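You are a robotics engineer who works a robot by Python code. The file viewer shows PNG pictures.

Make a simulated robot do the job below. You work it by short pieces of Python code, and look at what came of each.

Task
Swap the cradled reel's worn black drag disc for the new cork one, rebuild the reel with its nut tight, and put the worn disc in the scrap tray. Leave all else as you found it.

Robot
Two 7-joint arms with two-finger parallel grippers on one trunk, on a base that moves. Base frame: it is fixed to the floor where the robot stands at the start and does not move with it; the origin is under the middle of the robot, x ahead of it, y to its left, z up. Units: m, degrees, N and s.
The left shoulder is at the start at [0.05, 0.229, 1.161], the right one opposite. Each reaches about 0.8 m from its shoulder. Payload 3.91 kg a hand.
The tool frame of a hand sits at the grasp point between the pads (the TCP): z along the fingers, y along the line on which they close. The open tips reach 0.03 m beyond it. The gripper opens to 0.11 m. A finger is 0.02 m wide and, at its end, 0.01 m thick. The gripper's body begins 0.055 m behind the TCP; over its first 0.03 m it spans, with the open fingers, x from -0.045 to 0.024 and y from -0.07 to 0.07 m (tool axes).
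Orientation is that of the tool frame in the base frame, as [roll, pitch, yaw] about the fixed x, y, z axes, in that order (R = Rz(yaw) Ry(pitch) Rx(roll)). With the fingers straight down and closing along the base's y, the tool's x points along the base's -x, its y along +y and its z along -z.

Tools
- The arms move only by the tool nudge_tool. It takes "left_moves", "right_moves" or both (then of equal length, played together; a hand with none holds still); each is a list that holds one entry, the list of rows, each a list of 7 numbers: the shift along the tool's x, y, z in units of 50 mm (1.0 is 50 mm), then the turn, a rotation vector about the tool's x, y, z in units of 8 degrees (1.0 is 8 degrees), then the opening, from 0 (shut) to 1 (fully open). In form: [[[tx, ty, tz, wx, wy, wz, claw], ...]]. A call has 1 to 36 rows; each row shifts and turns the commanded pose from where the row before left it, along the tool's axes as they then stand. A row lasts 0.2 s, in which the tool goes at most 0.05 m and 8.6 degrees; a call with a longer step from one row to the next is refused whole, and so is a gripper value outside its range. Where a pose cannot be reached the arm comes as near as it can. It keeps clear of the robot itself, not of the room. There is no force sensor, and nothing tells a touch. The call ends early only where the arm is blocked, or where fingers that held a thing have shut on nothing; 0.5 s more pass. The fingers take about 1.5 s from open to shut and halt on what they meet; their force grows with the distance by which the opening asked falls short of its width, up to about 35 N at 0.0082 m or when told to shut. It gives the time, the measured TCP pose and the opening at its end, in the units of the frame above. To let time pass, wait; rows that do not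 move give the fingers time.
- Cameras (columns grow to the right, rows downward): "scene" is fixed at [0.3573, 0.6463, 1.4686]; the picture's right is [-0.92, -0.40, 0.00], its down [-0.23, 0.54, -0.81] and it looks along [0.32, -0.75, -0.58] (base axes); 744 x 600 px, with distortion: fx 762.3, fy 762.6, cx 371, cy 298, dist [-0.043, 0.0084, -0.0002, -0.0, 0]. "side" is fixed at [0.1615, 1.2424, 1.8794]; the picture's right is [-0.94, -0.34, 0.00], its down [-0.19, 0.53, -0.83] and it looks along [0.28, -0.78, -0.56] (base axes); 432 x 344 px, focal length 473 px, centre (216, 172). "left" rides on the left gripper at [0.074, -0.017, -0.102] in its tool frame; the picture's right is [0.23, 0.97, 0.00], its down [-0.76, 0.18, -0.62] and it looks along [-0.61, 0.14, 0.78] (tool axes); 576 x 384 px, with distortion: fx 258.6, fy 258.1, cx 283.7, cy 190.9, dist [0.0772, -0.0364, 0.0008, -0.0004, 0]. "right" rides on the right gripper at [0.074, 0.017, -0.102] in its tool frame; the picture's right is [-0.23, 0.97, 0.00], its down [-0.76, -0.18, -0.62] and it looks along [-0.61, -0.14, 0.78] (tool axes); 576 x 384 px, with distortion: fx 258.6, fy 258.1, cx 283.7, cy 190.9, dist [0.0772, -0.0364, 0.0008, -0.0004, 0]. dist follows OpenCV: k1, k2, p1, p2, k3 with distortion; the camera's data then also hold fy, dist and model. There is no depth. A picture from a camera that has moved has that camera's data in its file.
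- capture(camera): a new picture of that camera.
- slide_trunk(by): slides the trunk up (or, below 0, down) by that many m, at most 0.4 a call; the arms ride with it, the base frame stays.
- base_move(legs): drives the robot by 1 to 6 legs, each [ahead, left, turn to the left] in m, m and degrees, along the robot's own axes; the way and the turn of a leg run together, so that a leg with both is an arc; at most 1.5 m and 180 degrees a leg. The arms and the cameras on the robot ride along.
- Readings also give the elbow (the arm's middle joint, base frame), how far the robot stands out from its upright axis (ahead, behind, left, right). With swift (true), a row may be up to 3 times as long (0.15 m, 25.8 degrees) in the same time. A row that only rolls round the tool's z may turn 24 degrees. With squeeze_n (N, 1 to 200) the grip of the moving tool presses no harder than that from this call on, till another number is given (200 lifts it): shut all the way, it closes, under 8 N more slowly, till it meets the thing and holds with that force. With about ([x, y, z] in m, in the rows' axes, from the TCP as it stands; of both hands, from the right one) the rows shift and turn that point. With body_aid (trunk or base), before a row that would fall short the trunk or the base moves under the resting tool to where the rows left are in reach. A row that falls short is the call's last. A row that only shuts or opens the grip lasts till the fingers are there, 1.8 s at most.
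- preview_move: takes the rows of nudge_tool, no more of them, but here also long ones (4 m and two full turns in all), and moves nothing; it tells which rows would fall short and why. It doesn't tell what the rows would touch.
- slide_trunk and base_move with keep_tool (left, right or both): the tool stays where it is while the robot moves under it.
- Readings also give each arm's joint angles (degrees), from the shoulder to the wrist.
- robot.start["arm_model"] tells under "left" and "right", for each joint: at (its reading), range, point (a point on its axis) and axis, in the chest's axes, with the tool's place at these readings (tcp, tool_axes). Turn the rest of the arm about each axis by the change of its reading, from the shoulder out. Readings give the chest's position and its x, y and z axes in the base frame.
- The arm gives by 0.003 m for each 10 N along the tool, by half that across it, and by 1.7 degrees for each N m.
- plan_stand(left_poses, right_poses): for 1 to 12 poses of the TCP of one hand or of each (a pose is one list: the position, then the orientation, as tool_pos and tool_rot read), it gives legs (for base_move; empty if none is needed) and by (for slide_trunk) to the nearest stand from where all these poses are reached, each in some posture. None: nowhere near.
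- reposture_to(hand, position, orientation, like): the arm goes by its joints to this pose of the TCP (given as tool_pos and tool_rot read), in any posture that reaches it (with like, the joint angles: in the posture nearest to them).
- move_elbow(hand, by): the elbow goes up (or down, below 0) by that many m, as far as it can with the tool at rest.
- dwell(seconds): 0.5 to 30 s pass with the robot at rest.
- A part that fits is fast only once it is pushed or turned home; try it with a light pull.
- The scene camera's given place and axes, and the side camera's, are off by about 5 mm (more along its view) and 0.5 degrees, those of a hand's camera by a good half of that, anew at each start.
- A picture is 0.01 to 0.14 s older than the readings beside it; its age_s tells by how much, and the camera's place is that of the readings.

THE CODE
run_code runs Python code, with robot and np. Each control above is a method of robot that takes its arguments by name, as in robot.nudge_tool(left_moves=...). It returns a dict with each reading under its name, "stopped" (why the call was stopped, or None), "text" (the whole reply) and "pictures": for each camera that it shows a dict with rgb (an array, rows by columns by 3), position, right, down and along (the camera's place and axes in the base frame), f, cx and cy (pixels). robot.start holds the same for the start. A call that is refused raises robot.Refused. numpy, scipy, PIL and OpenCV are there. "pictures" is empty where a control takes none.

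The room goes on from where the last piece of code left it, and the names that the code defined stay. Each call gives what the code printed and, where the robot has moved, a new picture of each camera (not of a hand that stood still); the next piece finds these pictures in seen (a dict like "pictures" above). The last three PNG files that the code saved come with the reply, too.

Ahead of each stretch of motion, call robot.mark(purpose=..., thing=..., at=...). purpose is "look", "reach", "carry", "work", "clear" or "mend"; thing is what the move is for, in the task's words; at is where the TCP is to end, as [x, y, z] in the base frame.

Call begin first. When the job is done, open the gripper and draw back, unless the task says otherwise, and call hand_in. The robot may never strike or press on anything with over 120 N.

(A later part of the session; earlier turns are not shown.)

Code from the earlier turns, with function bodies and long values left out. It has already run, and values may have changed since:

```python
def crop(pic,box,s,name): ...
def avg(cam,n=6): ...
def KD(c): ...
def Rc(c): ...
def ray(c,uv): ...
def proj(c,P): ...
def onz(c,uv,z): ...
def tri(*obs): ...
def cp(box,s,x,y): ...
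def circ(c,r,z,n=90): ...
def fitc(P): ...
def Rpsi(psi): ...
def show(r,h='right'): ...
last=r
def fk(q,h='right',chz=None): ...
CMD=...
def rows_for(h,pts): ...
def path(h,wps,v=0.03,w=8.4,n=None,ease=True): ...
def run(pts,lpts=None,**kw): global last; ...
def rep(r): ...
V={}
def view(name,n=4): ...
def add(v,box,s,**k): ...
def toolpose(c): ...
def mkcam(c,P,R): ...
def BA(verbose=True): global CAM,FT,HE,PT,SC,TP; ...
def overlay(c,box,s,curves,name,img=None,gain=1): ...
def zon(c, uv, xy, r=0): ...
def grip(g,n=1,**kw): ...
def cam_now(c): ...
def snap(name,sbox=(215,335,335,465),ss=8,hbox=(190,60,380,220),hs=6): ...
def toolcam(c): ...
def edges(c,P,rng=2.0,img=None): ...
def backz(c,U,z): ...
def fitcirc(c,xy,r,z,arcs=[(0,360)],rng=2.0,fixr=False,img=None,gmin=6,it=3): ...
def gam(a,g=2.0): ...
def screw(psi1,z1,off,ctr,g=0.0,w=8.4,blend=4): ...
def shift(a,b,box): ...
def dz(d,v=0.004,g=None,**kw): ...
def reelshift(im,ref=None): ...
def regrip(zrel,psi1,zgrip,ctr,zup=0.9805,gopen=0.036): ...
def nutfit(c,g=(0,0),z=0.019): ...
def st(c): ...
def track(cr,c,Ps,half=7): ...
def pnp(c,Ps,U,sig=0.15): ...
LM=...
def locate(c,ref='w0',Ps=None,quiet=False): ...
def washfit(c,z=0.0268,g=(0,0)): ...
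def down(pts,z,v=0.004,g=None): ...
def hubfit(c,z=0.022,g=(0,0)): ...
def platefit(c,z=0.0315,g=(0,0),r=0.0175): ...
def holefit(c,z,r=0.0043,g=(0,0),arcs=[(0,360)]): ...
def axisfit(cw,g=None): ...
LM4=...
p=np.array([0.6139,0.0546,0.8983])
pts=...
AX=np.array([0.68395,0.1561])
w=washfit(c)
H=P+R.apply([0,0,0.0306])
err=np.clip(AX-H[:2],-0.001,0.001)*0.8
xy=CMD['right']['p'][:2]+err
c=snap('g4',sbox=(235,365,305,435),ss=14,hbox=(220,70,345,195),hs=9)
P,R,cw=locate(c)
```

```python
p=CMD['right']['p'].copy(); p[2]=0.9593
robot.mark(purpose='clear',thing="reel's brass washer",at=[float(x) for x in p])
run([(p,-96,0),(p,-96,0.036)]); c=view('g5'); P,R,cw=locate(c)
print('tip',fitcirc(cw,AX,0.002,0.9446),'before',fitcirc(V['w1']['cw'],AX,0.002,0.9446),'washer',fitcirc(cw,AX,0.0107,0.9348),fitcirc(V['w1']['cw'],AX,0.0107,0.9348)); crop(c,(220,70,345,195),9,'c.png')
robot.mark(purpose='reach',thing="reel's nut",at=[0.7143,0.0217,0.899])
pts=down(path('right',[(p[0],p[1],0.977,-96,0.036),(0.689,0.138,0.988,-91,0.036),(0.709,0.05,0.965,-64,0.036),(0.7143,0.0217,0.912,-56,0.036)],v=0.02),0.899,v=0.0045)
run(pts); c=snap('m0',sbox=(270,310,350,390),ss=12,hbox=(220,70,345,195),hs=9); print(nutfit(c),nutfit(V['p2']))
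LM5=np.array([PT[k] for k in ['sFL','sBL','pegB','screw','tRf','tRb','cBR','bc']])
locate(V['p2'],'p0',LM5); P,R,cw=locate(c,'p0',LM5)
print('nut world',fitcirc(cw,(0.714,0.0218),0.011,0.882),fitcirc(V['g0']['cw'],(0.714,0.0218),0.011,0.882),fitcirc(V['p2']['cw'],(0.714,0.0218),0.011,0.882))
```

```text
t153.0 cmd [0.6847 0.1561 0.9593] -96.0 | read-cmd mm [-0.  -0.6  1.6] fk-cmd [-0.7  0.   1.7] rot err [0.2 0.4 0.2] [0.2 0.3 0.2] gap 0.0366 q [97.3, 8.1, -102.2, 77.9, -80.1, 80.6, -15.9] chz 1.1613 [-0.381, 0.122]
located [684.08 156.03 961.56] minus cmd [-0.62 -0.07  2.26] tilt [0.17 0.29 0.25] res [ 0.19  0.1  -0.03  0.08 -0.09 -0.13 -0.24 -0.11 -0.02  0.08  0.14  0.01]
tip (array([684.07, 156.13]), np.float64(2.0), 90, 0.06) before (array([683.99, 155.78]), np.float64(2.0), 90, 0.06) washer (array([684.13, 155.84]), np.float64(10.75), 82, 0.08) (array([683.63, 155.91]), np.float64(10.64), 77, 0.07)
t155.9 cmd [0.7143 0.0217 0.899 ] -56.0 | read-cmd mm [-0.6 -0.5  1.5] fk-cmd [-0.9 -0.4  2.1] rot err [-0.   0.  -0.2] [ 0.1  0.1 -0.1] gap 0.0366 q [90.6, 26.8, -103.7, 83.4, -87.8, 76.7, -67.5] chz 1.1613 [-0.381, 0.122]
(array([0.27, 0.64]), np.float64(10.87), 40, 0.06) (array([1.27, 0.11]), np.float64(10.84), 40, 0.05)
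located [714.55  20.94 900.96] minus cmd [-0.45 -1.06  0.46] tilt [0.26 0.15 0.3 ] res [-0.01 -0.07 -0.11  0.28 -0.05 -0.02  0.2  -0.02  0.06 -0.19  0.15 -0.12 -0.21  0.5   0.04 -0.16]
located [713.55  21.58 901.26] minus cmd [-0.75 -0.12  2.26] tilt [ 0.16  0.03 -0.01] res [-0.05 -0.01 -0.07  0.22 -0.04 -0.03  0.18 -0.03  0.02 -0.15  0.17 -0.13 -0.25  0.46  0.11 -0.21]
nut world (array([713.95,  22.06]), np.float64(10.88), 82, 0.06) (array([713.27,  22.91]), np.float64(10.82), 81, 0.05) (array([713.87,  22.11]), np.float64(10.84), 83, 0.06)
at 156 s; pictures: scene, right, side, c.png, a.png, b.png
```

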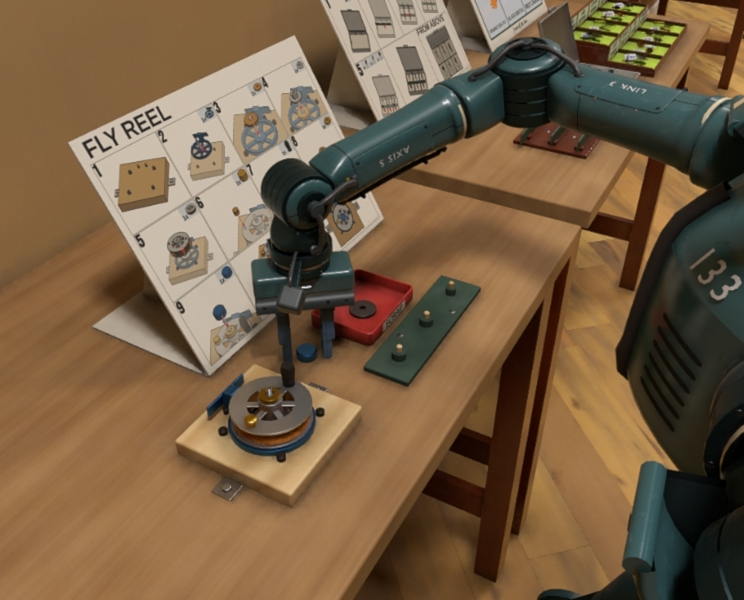

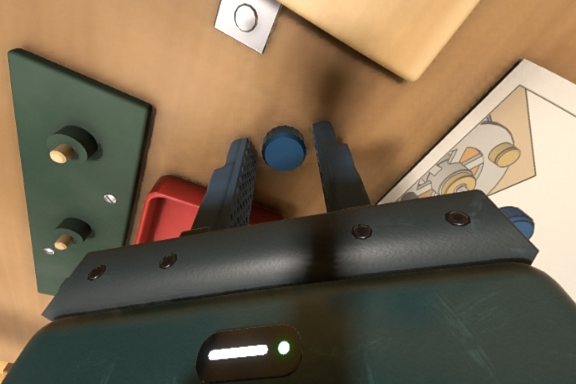

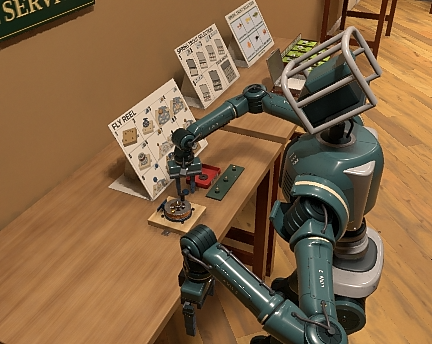

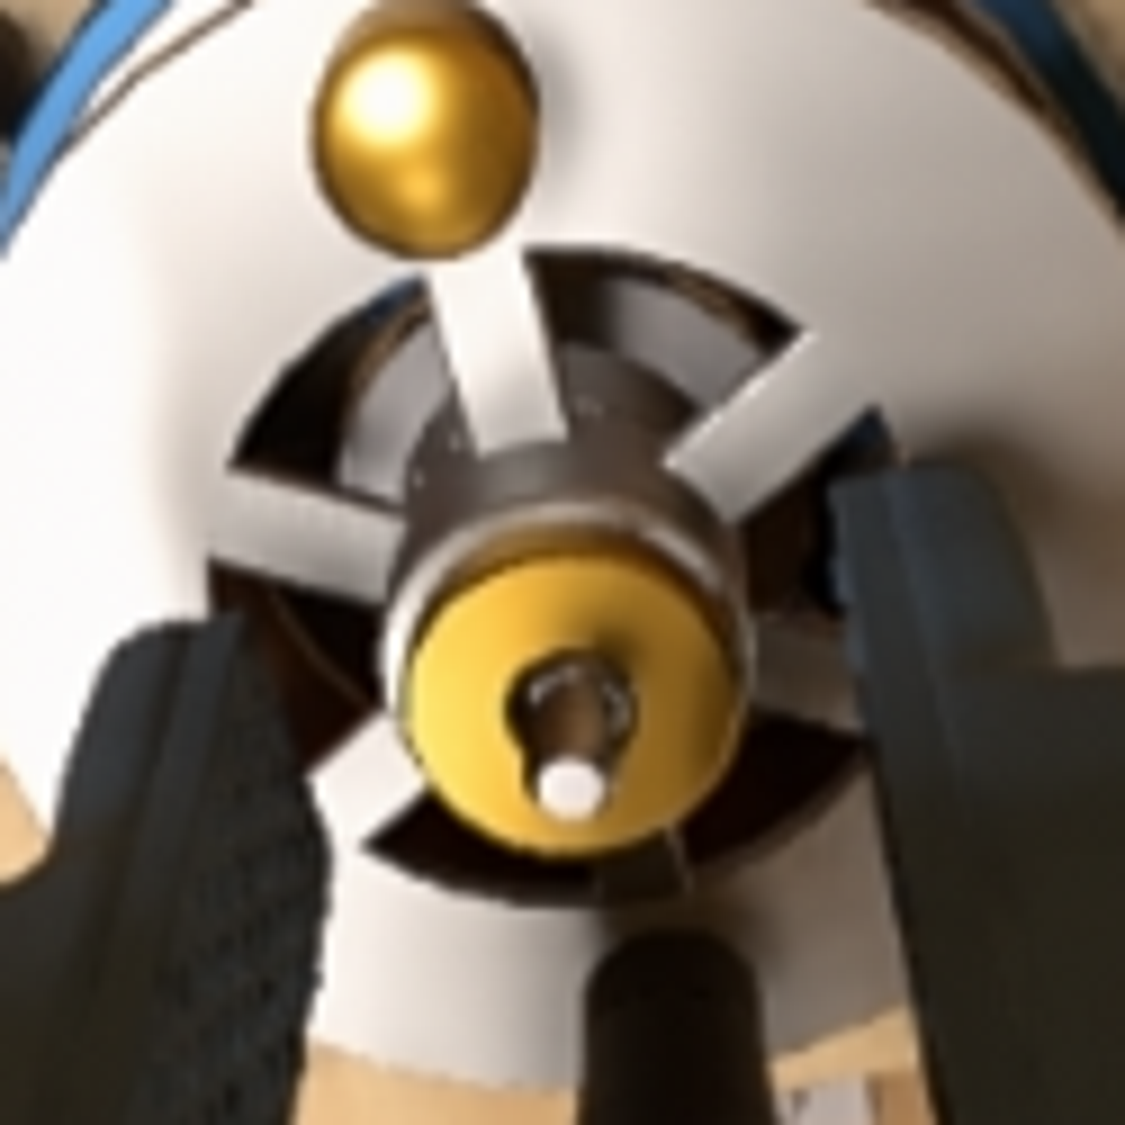

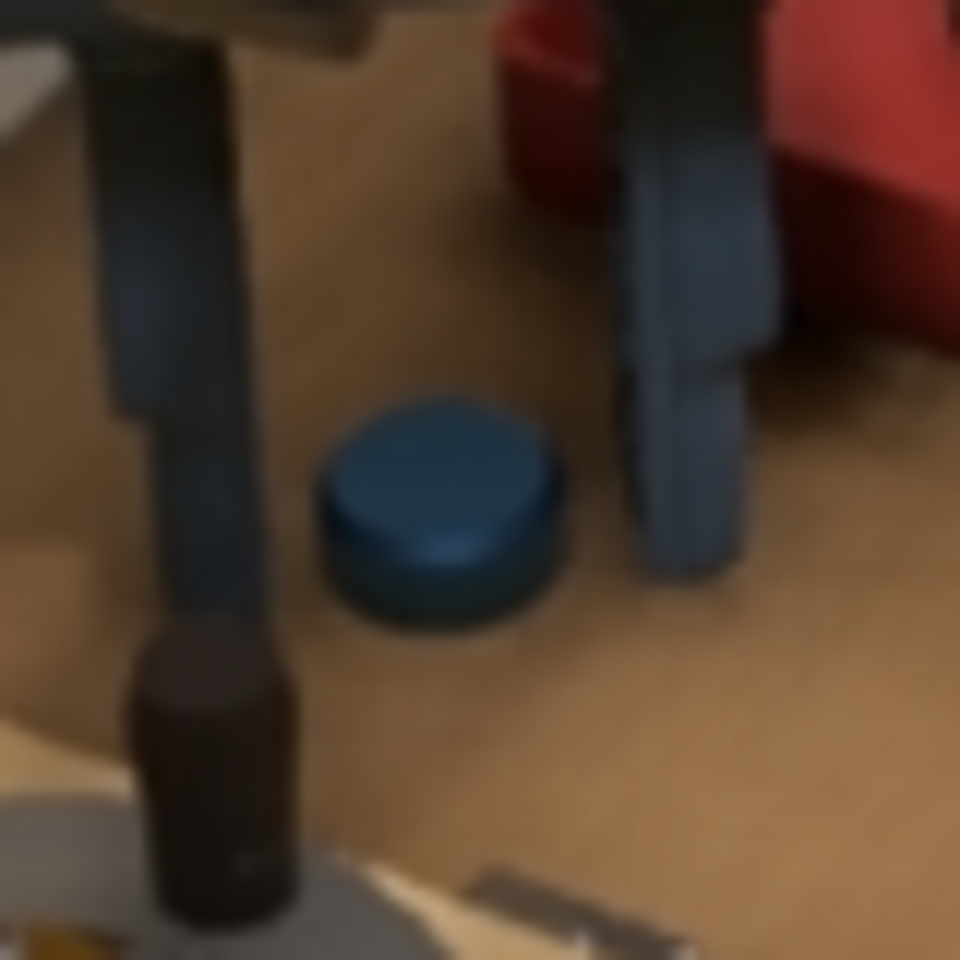

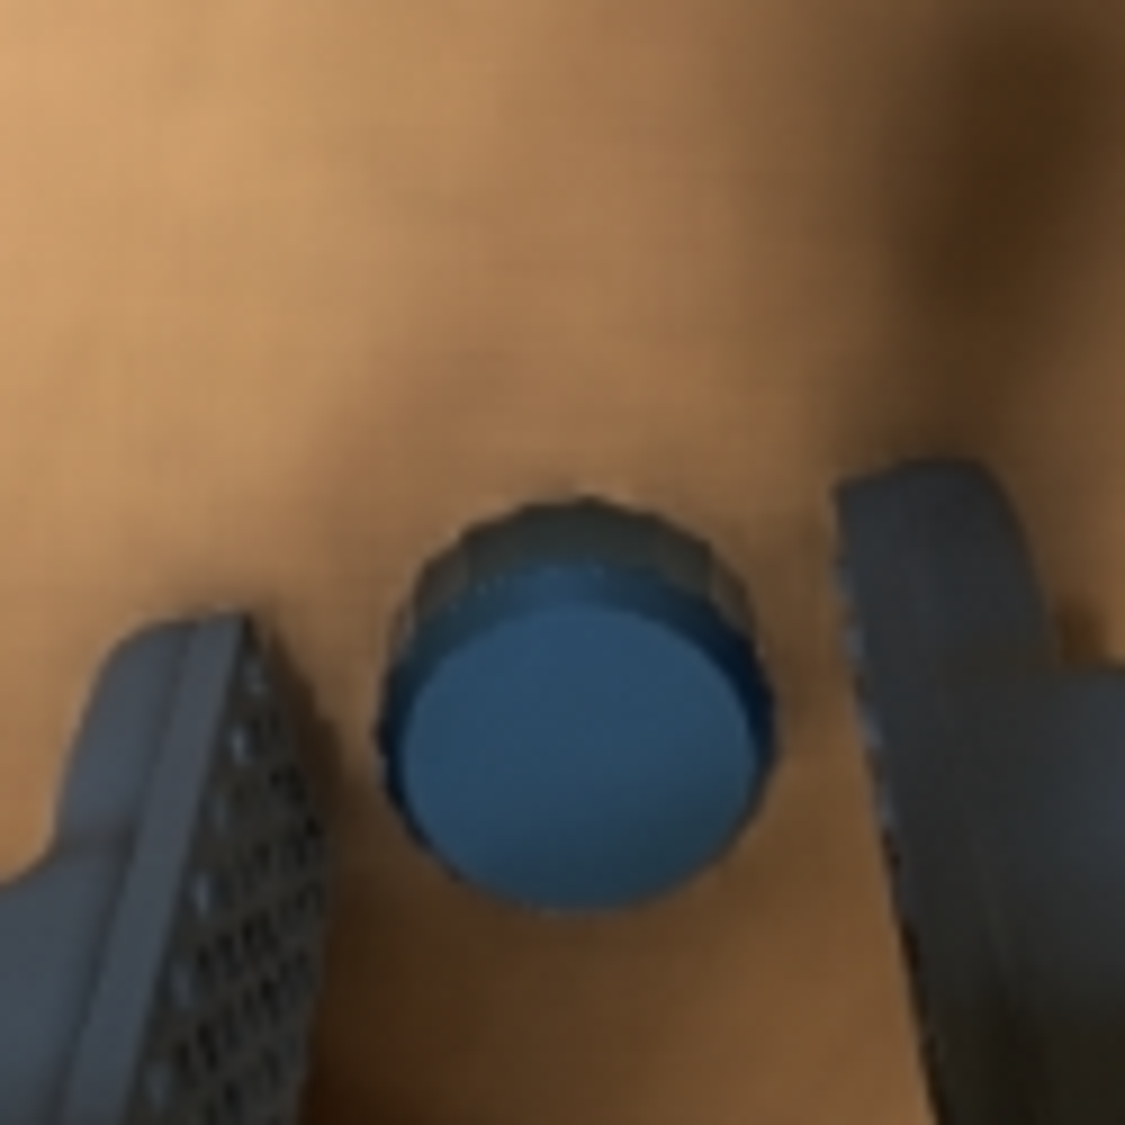

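```python
AX=np.array([0.6840,0.1561])
p=np.array([0.7147,0.0221,0.899])
run([(p,-56,0.032),(p,-56,0),(p,-56,0)],squeeze_n=200); c=view('m1'); print(nutfit(c)); assert 0.0225<last['right_finger_gap']<0.0252
robot.mark(purpose='carry',thing="reel's nut",at=[0.6848,0.1565,0.966])
pts=down(path('right',[(p[0],p[1],0.925,-54,0),(0.709,0.05,0.972,-25,0),(0.689,0.138,0.991,22,0),(0.6848,0.1565,0.986,31,0)],v=0.02),0.9785)
run(pts); c=snap('m2',hbox=(190,40,380,200),hs=6); print(nutfit(c))
c13=V['n13']; bx=(190,40)
Ps=np.array([LM[3],PT['boltL'],PT['cFL'],PT['cBR'],PT['boltR'],PT['pinFR']]); U=np.array([cp(bx,6,961,258),cp(bx,6,1056,568),(416.5,51),(176.5,151),(180.5,51.5),(253,35.5)])
P,R,cw,e=pnp(c13,Ps,U,sig=0.5); print('n13',P,e); CAM['n13']=cw
LM6=np.array([onz(cw,u,q[2]) for u,q in zip(U,Ps)]+[PT['bc']])
for k in ['n11','n12','m2']:
    P,R,cw=locate(V[k],'n13',LM6); n=nutfit(V[k])[0]; print(k,'nut',P+R.apply([n[0]*1e-3,n[1]*1e-3,0.019]),'flange',fitcirc(cw,AX,0.0425,0.921,arcs=[(150,260)],fixr=True))
```

```text
t157.1 cmd [0.7147 0.0221 0.899 ] -56.0 | read-cmd mm [-1.5 -0.3  1.4] fk-cmd [-0.   0.2  2.7] rot err [-0.   0.  -0.2] [ 0.1 -0.  -0. ] gap 0.0236 q [90.6, 26.6, -103.6, 83.1, -87.8, 76.7, -67.7] chz 1.1613 [-0.381, 0.122]
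(array([0.47, 0.17]), np.float64(10.87), 36, 0.06)
t160.3 cmd [0.6848 0.1565 0.9785] 31.0 | read-cmd mm [-0.3 -0.3  1.6] fk-cmd [-0.4 -0.8  2.5] rot err [0.2 0.1 0.1] [0.1 0.2 0.1] gap 0.0236 q [95.5, 8.8, -95.9, 77.9, -83.4, 86.2, -142.4] chz 1.1601 [-0.381, 0.122]
(array([0.57, 0.16]), np.float64(10.81), 27, 0.05)
n13 [0.6845 0.1557 0.9846] [ 1.14 -0.03  0.64  0.17 -0.77  0.28 -0.3  -0.46  0.04  1.09 -0.38 -1.01]
located [684.49 155.57 969.46] minus cmd [-0.29 -0.98  0.86] tilt [0.09 0.26 0.03] res [ 0.12  0.13 -0.43 -0.09  0.09 -0.04 -0.   -0.07  0.2  -0.02 -0.1  -0.05 -0.04  0.12]
n11 nut [0.6837 0.1552 0.9505] flange (array([684.01, 155.63]), 42.5, 26, 0.09)
located [684.37 155.69 971.11] minus cmd [-0.42 -0.86  0.51] tilt [ 0.04  0.26 -0.14] res [ 0.15  0.09 -0.18 -0.13  0.05 -0.03 -0.02  0.02  0.24 -0.05 -0.14 -0.01 -0.07  0.14]
n12 nut [0.6835 0.1553 0.9521] flange (array([684.01, 155.59]), 42.5, 26, 0.09)
located [684.74 155.74 980.28] minus cmd [-0.06 -0.76  1.78] tilt [0.11 0.16 0.08] res [-0.01  0.03  0.01 -0.15  0.02  0.1  -0.03  0.   -0.04  0.02  0.01 -0.01  0.   -0.05]
m2 nut [0.6841 0.1556 0.9613] flange (array([683.98, 156.05]), 42.5, 27, 0.06)
at 160 s; pictures: scene, right, side, a.png, b.png
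```

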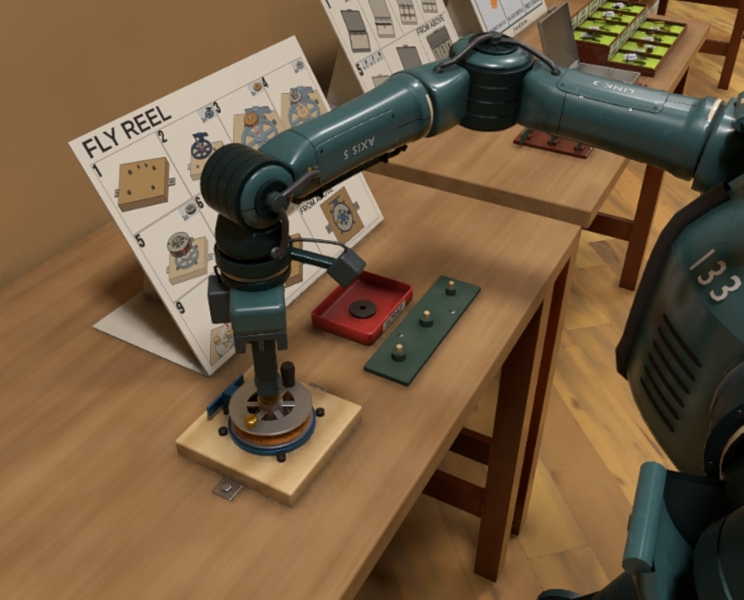

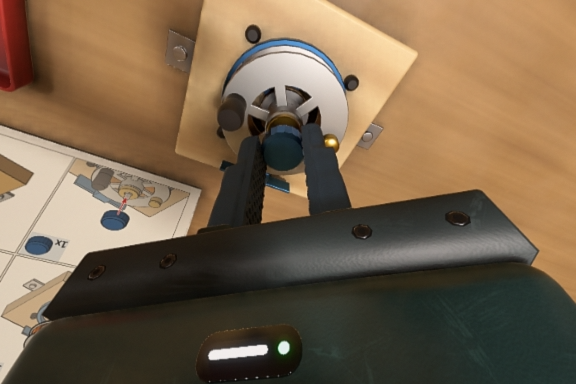

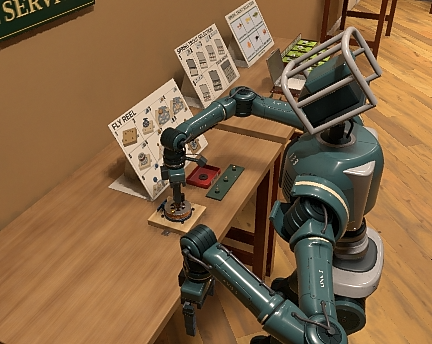

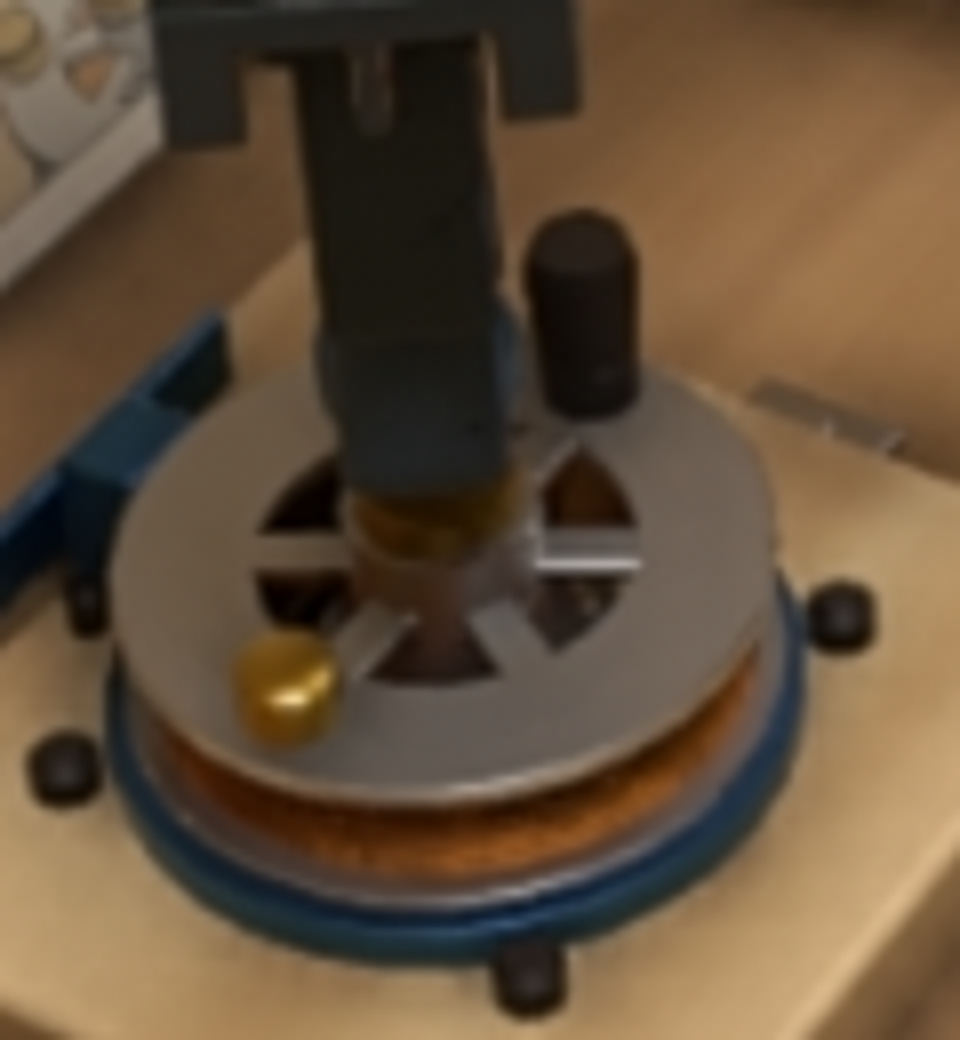

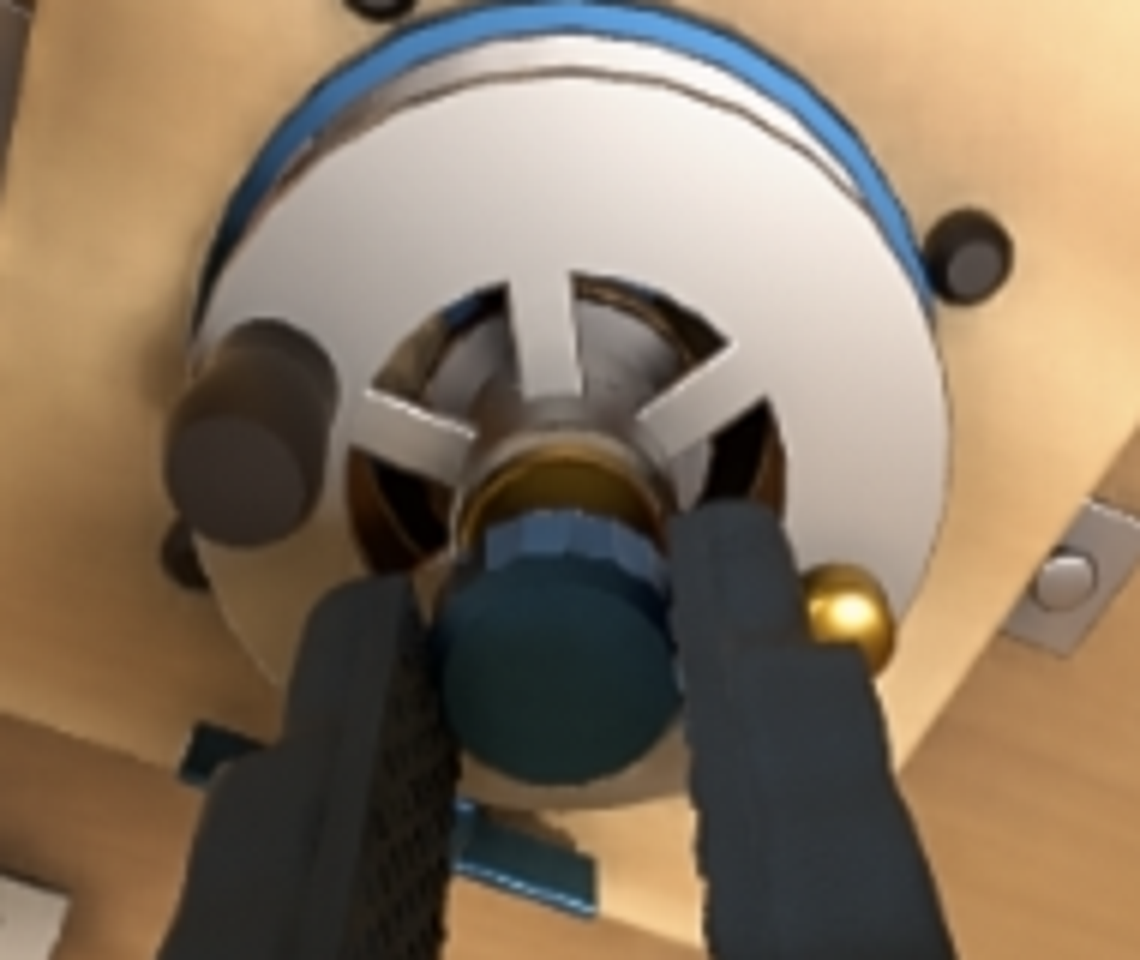

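```python
run(down([(np.array([0.6841,0.1564,0.976]),31,0)],0.9660,v=0.0025)); c=snap('m3'); P,R,cw=locate(c,'n13',LM6); n=nutfit(c); print(n)
print('nut',P+R.apply([n[0][0]*1e-3,n[0][1]*1e-3,0.019]),'flange',fitcirc(cw,AX,0.0425,0.921,arcs=[(150,260)],fixr=True)); reelshift(c['scene'])
```

```text
t161.5 cmd [0.6841 0.1564 0.966 ] 31.0 | read-cmd mm [-1.4 -1.7  4.1] fk-cmd [-0.4 -0.8  4.8] rot err [ 0.1 -0.   0.1] [-0.   0.1  0.1] gap 0.0236 q [94.6, 8.8, -96.5, 78.2, -84.3, 85.3, -142.1] chz 1.1602 [-0.381, 0.122]
located [683.64 155.72 970.28] minus cmd [-0.46 -0.68  4.28] tilt [ 0.05  0.03 -0.  ] res [ 0.09  0.21 -0.32 -0.15  0.13 -0.07  0.09 -0.05  0.17 -0.13 -0.06  0.09 -0.24  0.12]
(array([0.54, 0.17]), np.float64(10.81), 32, 0.06)
nut [0.6831 0.1556 0.9513] flange (array([683.7 , 155.91]), 42.5, 26, 0.09)
frame front [0.36 0.4 ] right [0.44 0.61] foot [0.53 0.05]
at 162 s; pictures: scene, right, side, a.png, b.png
```

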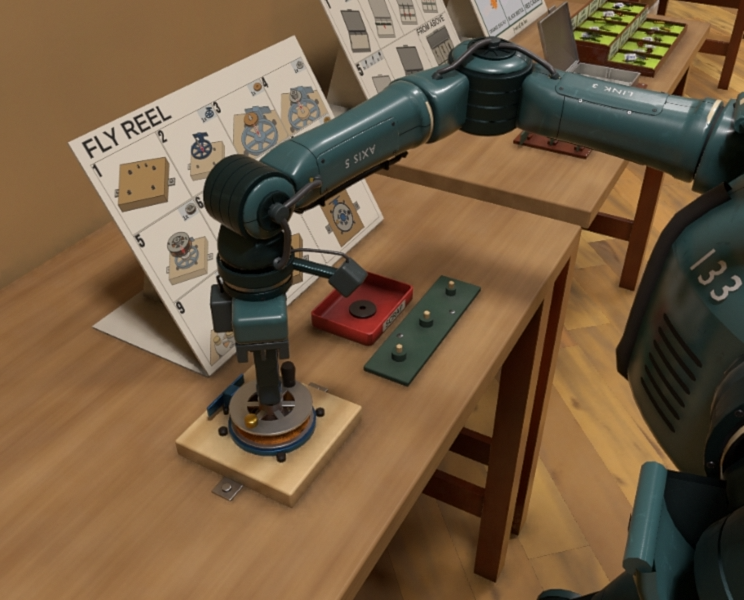

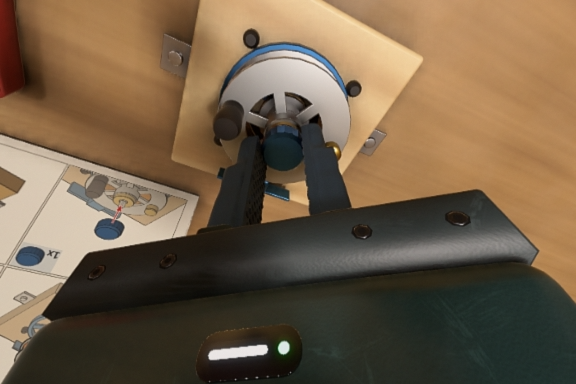

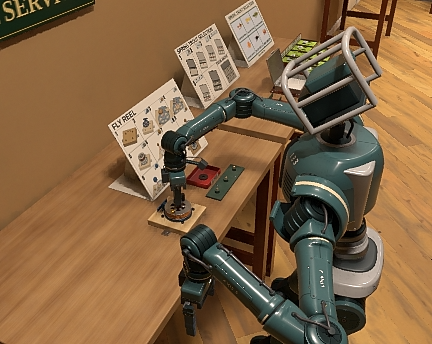

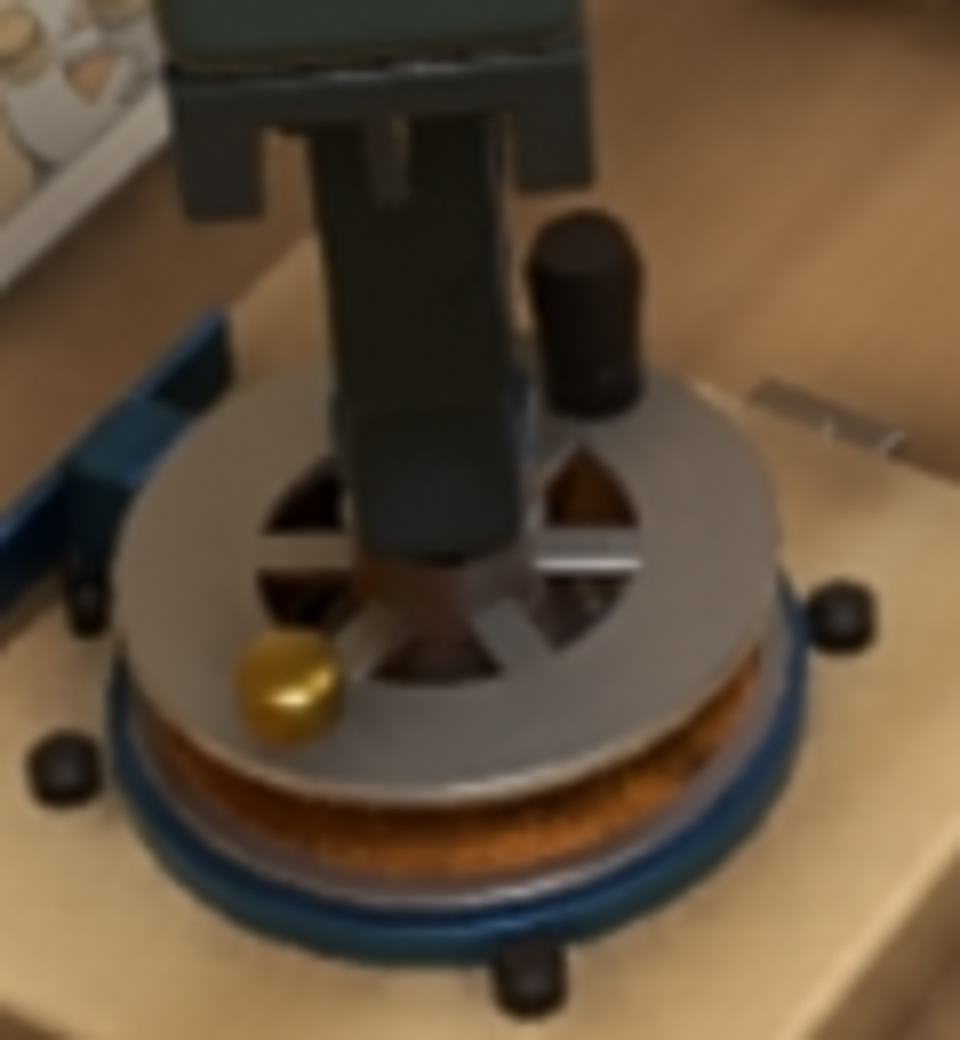

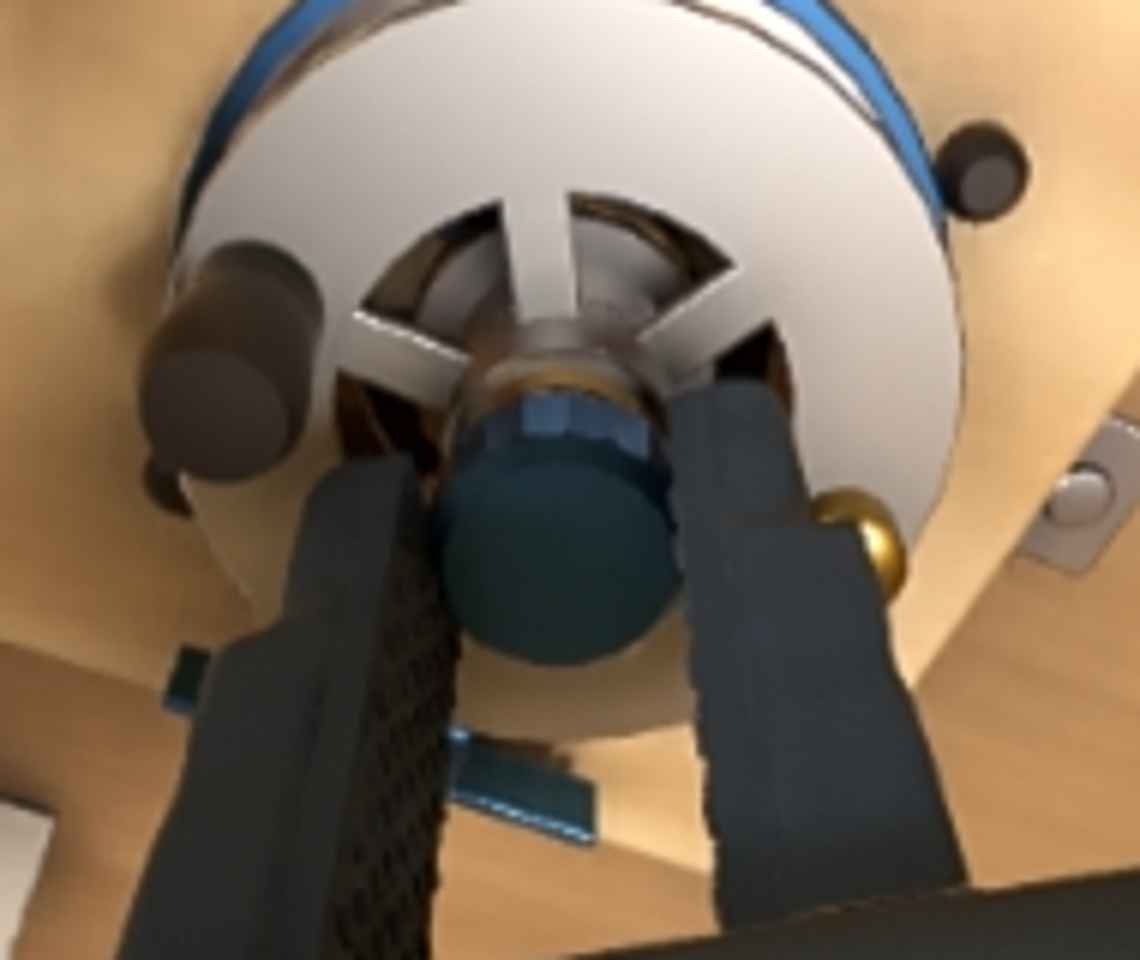

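```python
BIAS=np.array([0.0004,0.0005,0.0]); CT=(0.6841,0.1559)
pts=screw(-276,0.9656,(0.0,0.0),CT,w=8.55)
robot.mark(purpose='work',thing="reel's nut",at=[float(x) for x in pts[-1][0]])
run(pts); c=snap('t1'); reelshift(c['scene']); st(c)
LM7=np.array([PT[k] for k in ['cBR','pinFR','pinBR','bc']]+[onz(CAM['a3'],cp((140,0),5,1156,772),0.89)])
def nutz(k):
    c=V[k]; P,R,cw=locate(c,'a3',LM7,quiet=True); n=nutfit(c)[0]
    print(k,'tcp',np.round(P*1e3,2),'minus cmd',np.round((P-c['cmd']['p'])*1e3,2),'yaw err',np.round((R*Rpsi(c['cmd']['psi']).inv()).as_rotvec(degrees=True),2),'nut',n)
for k in ['n0','n7','n10','t1']: nutz(k)
```

```text
t169.1 cmd [0.6845 0.1564 0.9656] -276.0 | read-cmd mm [-0.7  0.2  4.6] fk-cmd [-0.5 -0.2  4.3] rot err [-0.  -0.1 -0.2] [-0.  -0.1 -0.1] gap 0.0235 q [106.7, 5.4, -114.0, 78.2, -68.3, 72.6, 162.1] chz 1.1601 [-0.381, 0.122]
frame front [0.18 0.56] right [0.52 0.51] foot [ 0.54 -0.03]
nut (array([0.35, 0.18]), np.float64(10.92), 35, 0.06) 
flange (array([0.87, 0.57]), np.float64(41.82), 23, 0.07) pose [0.6841 0.1561 0.9697]
n0 tcp [683.86 155.38 964.93] minus cmd [-0.64 -0.62 -0.57] yaw err [0.04 0.25 0.  ] nut [-1.07 -0.15]
n7 tcp [683.26 155.01 969.51] minus cmd [-1.44 -0.99  1.51] yaw err [0.13 0.05 0.05] nut [0.38 0.23]
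n10 tcp [684.18 155.58 969.31] minus cmd [-0.82 -0.72  1.81] yaw err [-0.12 -0.09  0.13] nut [0.65 0.11]
t1 tcp [683.67 155.94 969.7 ] minus cmd [-0.83 -0.46  4.1 ] yaw err [-0.13 -0.12  0.1 ] nut [0.35 0.18]
at 169 s; pictures: scene, right, side, a.png, b.png
```

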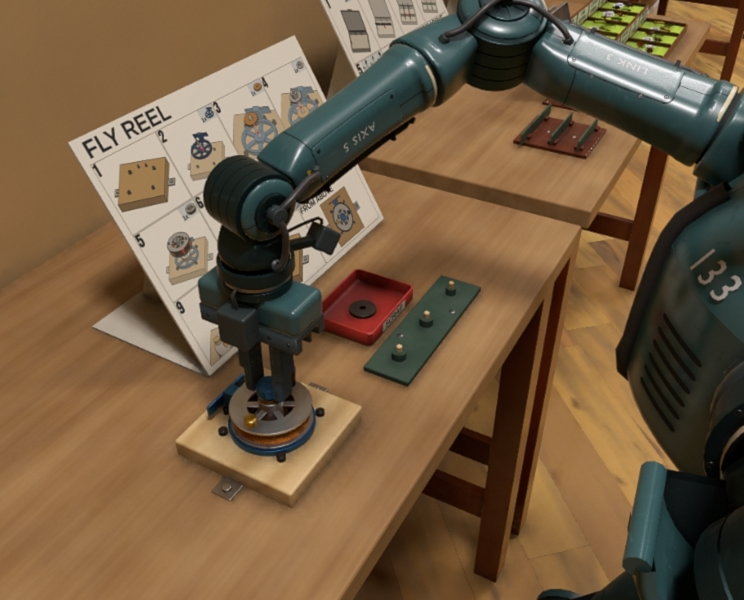

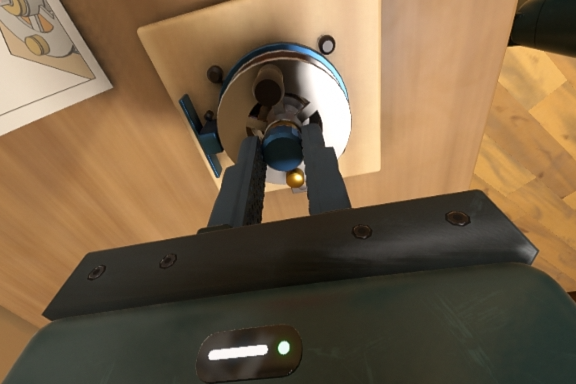

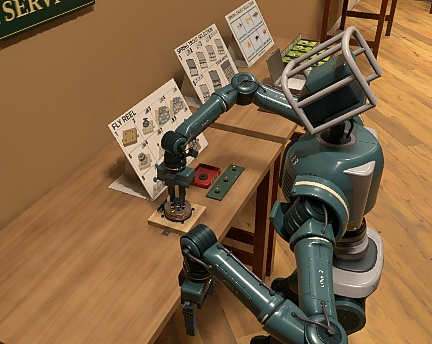

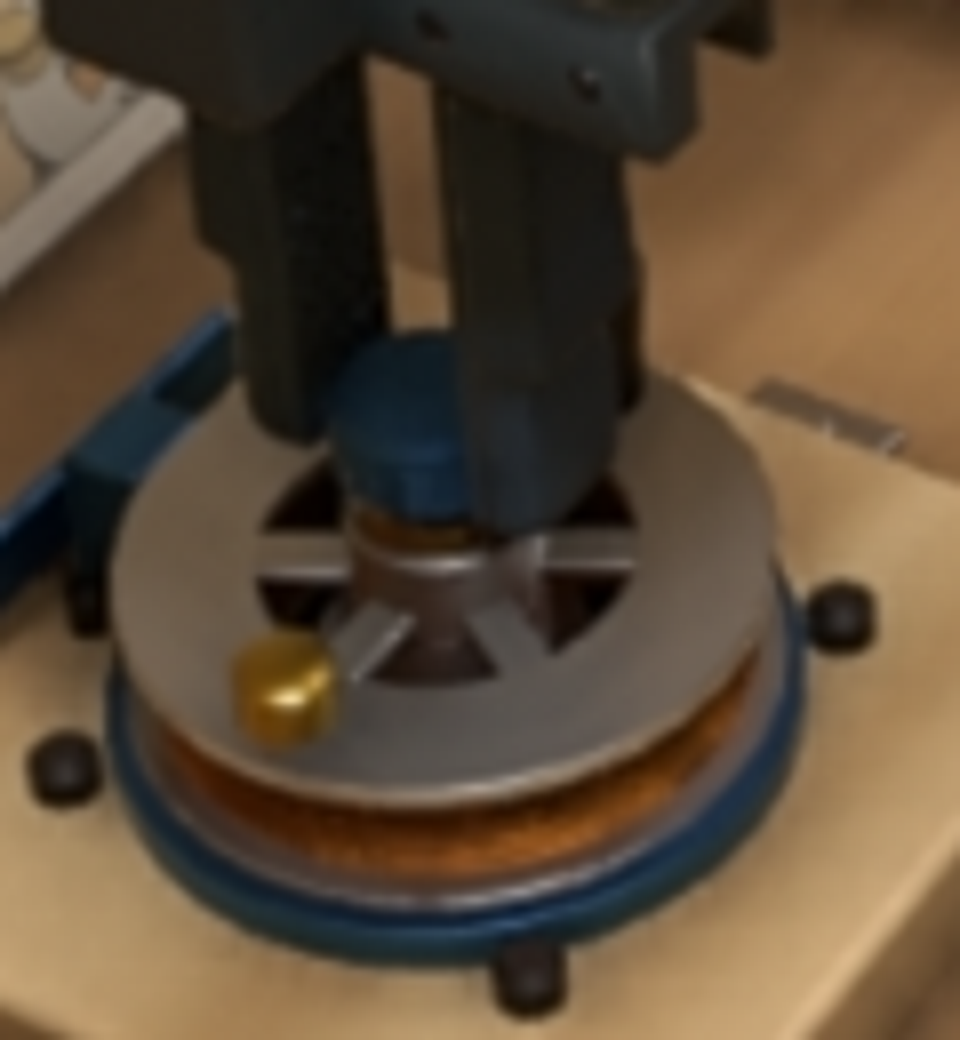

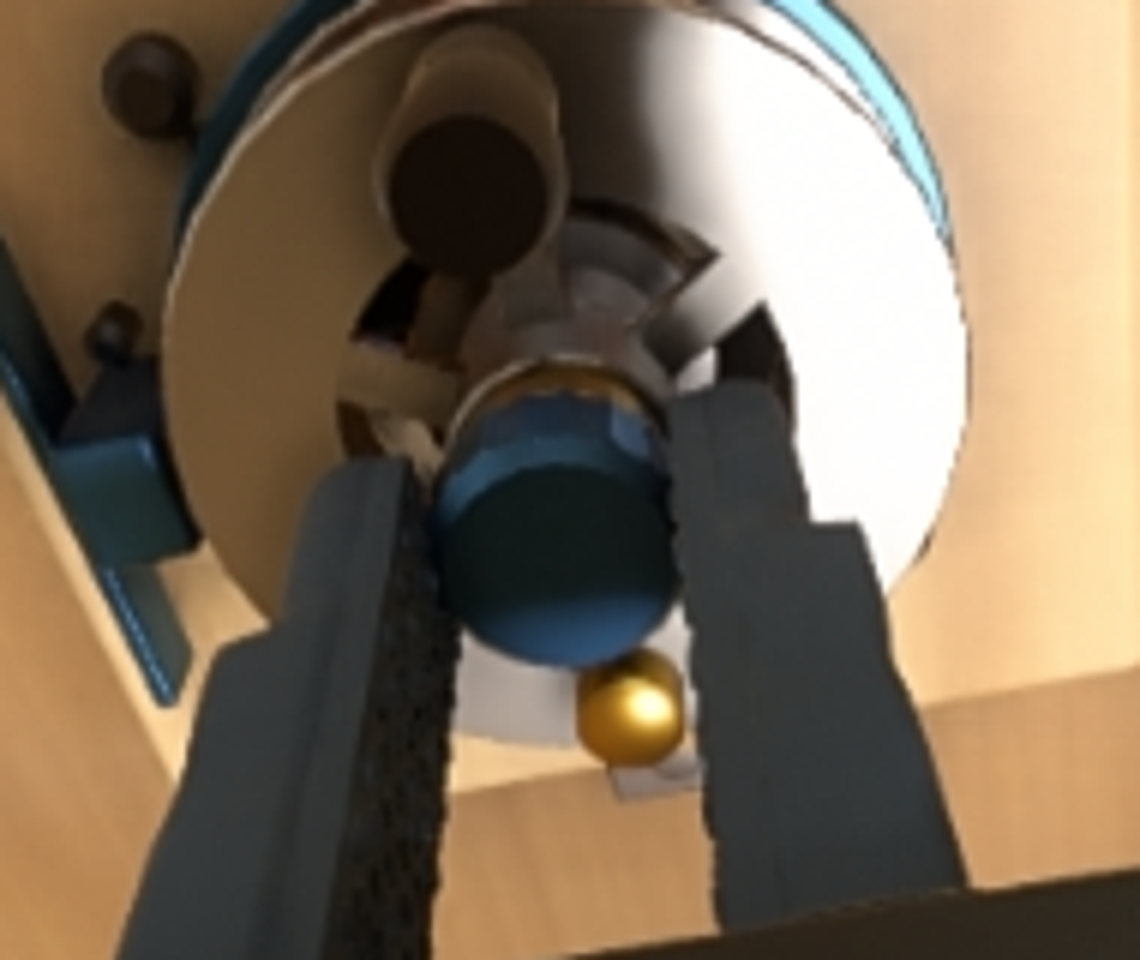

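```python
robot.mark(purpose='work',thing="reel's nut",at=[0.6845,0.1564,0.9650])
run(regrip(0.9672,31,0.9650,CT,zup=0.979)); c=snap('t2'); P,R,cw=locate(c,'n13',LM6); n=nutfit(c); print(n)
print('nut top if z=0.9488',nutfit(c,z=P[2]-0.9488),'flange',fitcirc(cw,AX,0.0425,0.921,arcs=[(150,260)],fixr=True)); reelshift(c['scene'])
```

```text
t174.3 cmd [0.6845 0.1564 0.965 ] 31.0 | read-cmd mm [0.  0.  3.5] fk-cmd [ 0.2 -0.4  3.4] rot err [-0.   0.2 -0. ] [0.  0.1 0.1] gap 0.0239 q [93.7, 8.7, -95.7, 77.8, -85.2, 85.8, -142.3] chz 1.1604 [-0.381, 0.122]
located [684.72 156.19 967.99] minus cmd [ 0.22 -0.21  2.99] tilt [0.   0.15 0.05] res [ 0.11  0.07 -0.3  -0.02  0.03 -0.08 -0.02 -0.11  0.12 -0.08 -0.07  0.08  0.06  0.17]
(array([ 0.56, -0.03]), np.float64(10.92), 32, 0.06)
nut top if z=0.9488 (array([ 0.45, -0.06]), np.float64(10.94), 32, 0.06) flange (array([683.98, 155.82]), 42.5, 26, 0.08)
frame front [0.35 0.44] right [0.33 0.59] foot [ 0.49 -0.39]
at 174 s; pictures: scene, right, side, a.png, b.png
```

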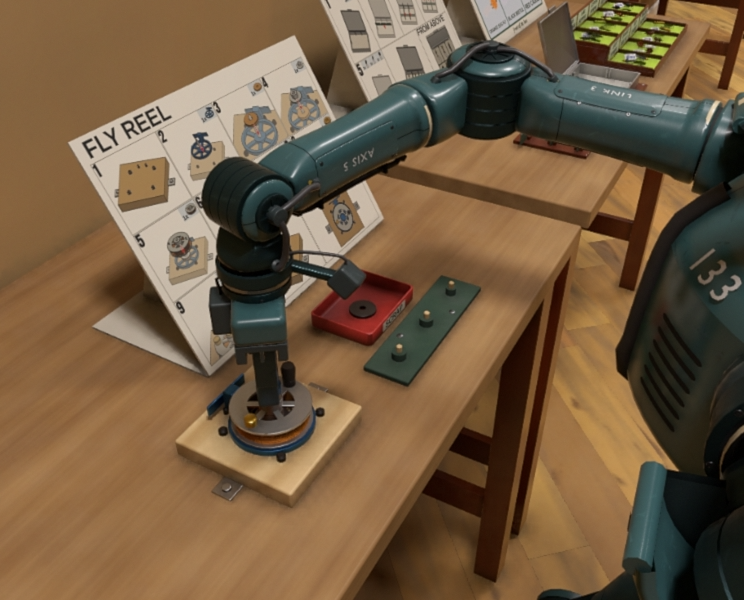

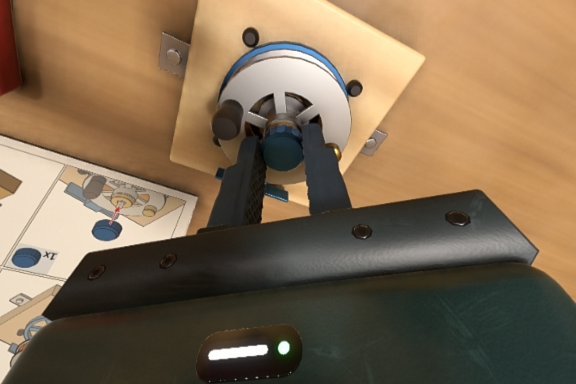

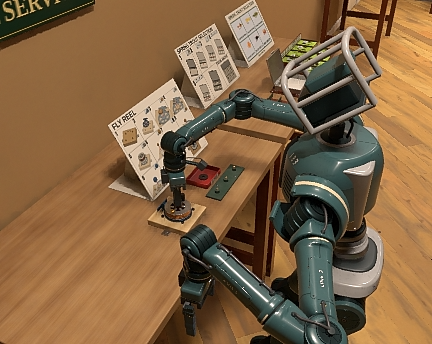

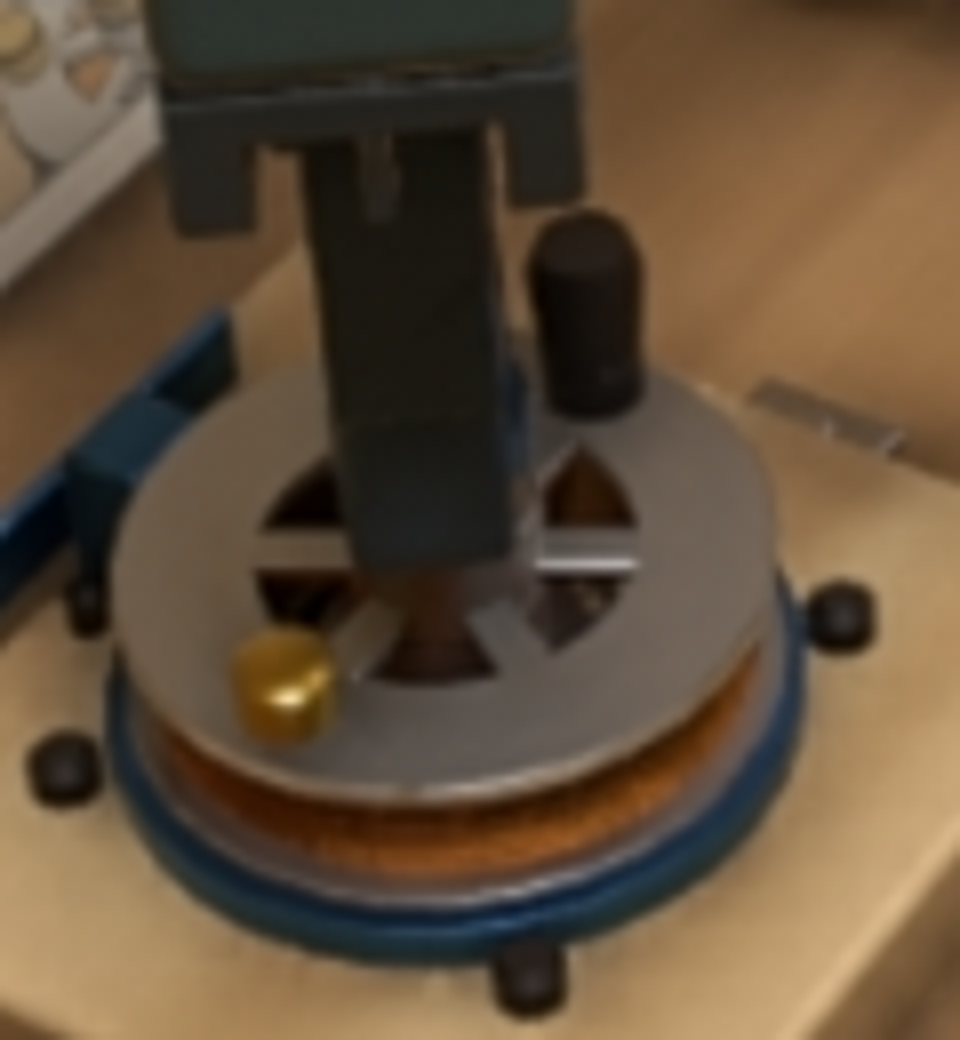

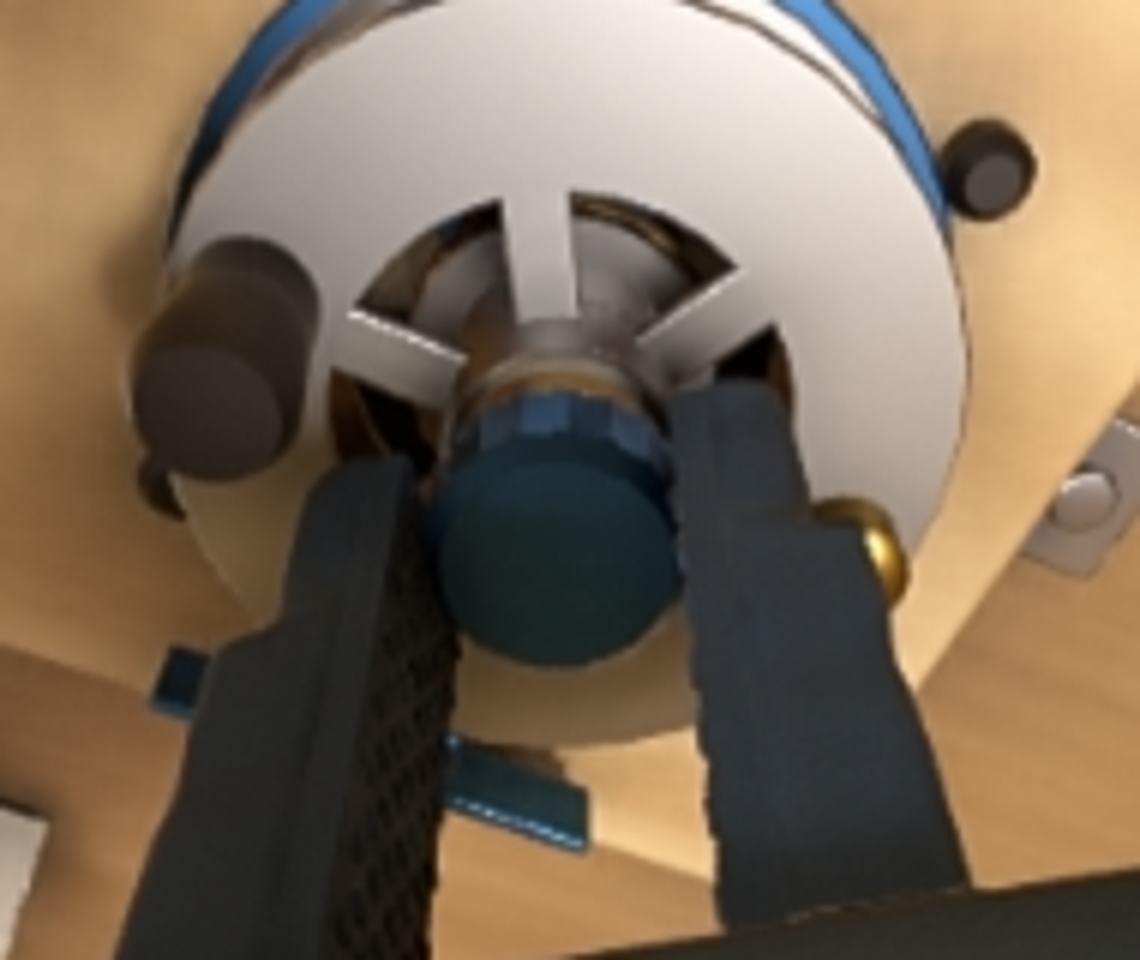

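```python
pts=screw(-276,0.9633,(0.0003,0.0),CT,w=8.55)
robot.mark(purpose='work',thing="reel's nut",at=[float(x) for x in pts[-1][0]])
run(pts); c=snap('t3'); reelshift(c['scene']); st(c); nutz('t3')
for k in ['n0','n4','n7','n10','t1','t3']:
    print(k,'nut',shift(V['n0']['scene'],V[k]['scene'],(256,372,270,386)),'spool',shift(V['n0']['scene'],V[k]['scene'],(258,412,280,424)),shift(V['n0']['scene'],V[k]['scene'],(250,428,290,440)))
```

```text
t182.3 cmd [0.6845 0.1567 0.9633] -276.0 | read-cmd mm [0.3 0.3 4.5] fk-cmd [-0.2  0.3  4.6] rot err [-0.1  0.1  0.2] [-0.   0.1  0. ] gap 0.0239 q [104.4, 6.0, -111.1, 77.8, -71.2, 74.7, 162.6] chz 1.1603 [-0.381, 0.122]
frame front [-0.18  0.62] right [0.08 0.69] foot [ 0.69 -0.83]
nut (array([0.21, 0.01]), np.float64(11.12), 37, 0.05) 
flange (array([0.69, 0.3 ]), np.float64(42.42), 23, 0.07) pose [0.6846 0.1568 0.9677]
t3 tcp [683.99 157.07 967.67] minus cmd [-0.54  0.37  4.37] yaw err [-0.15  0.06  0.18] nut [0.21 0.01]
n0 nut [-0. -0.] spool [-0.  0.] [-0. -0.]
n4 nut [-2.55 -0.18] spool [ 0.95 -0.51] [ 0.23 -0.53]
n7 nut [ 0.28 -0.91] spool [1.52 0.19] [0.92 0.11]
n10 nut [-0.2  -1.92] spool [ 0.67 -0.31] [-0.03 -0.21]
t1 nut [ 0.19 -0.98] spool [0.22 0.58] [0.03 0.59]
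t3 nut [-0.85 -0.25] spool [-0.77  0.62] [-0.31  0.61]
at 182 s; pictures: scene, right, side, a.png, b.png
```

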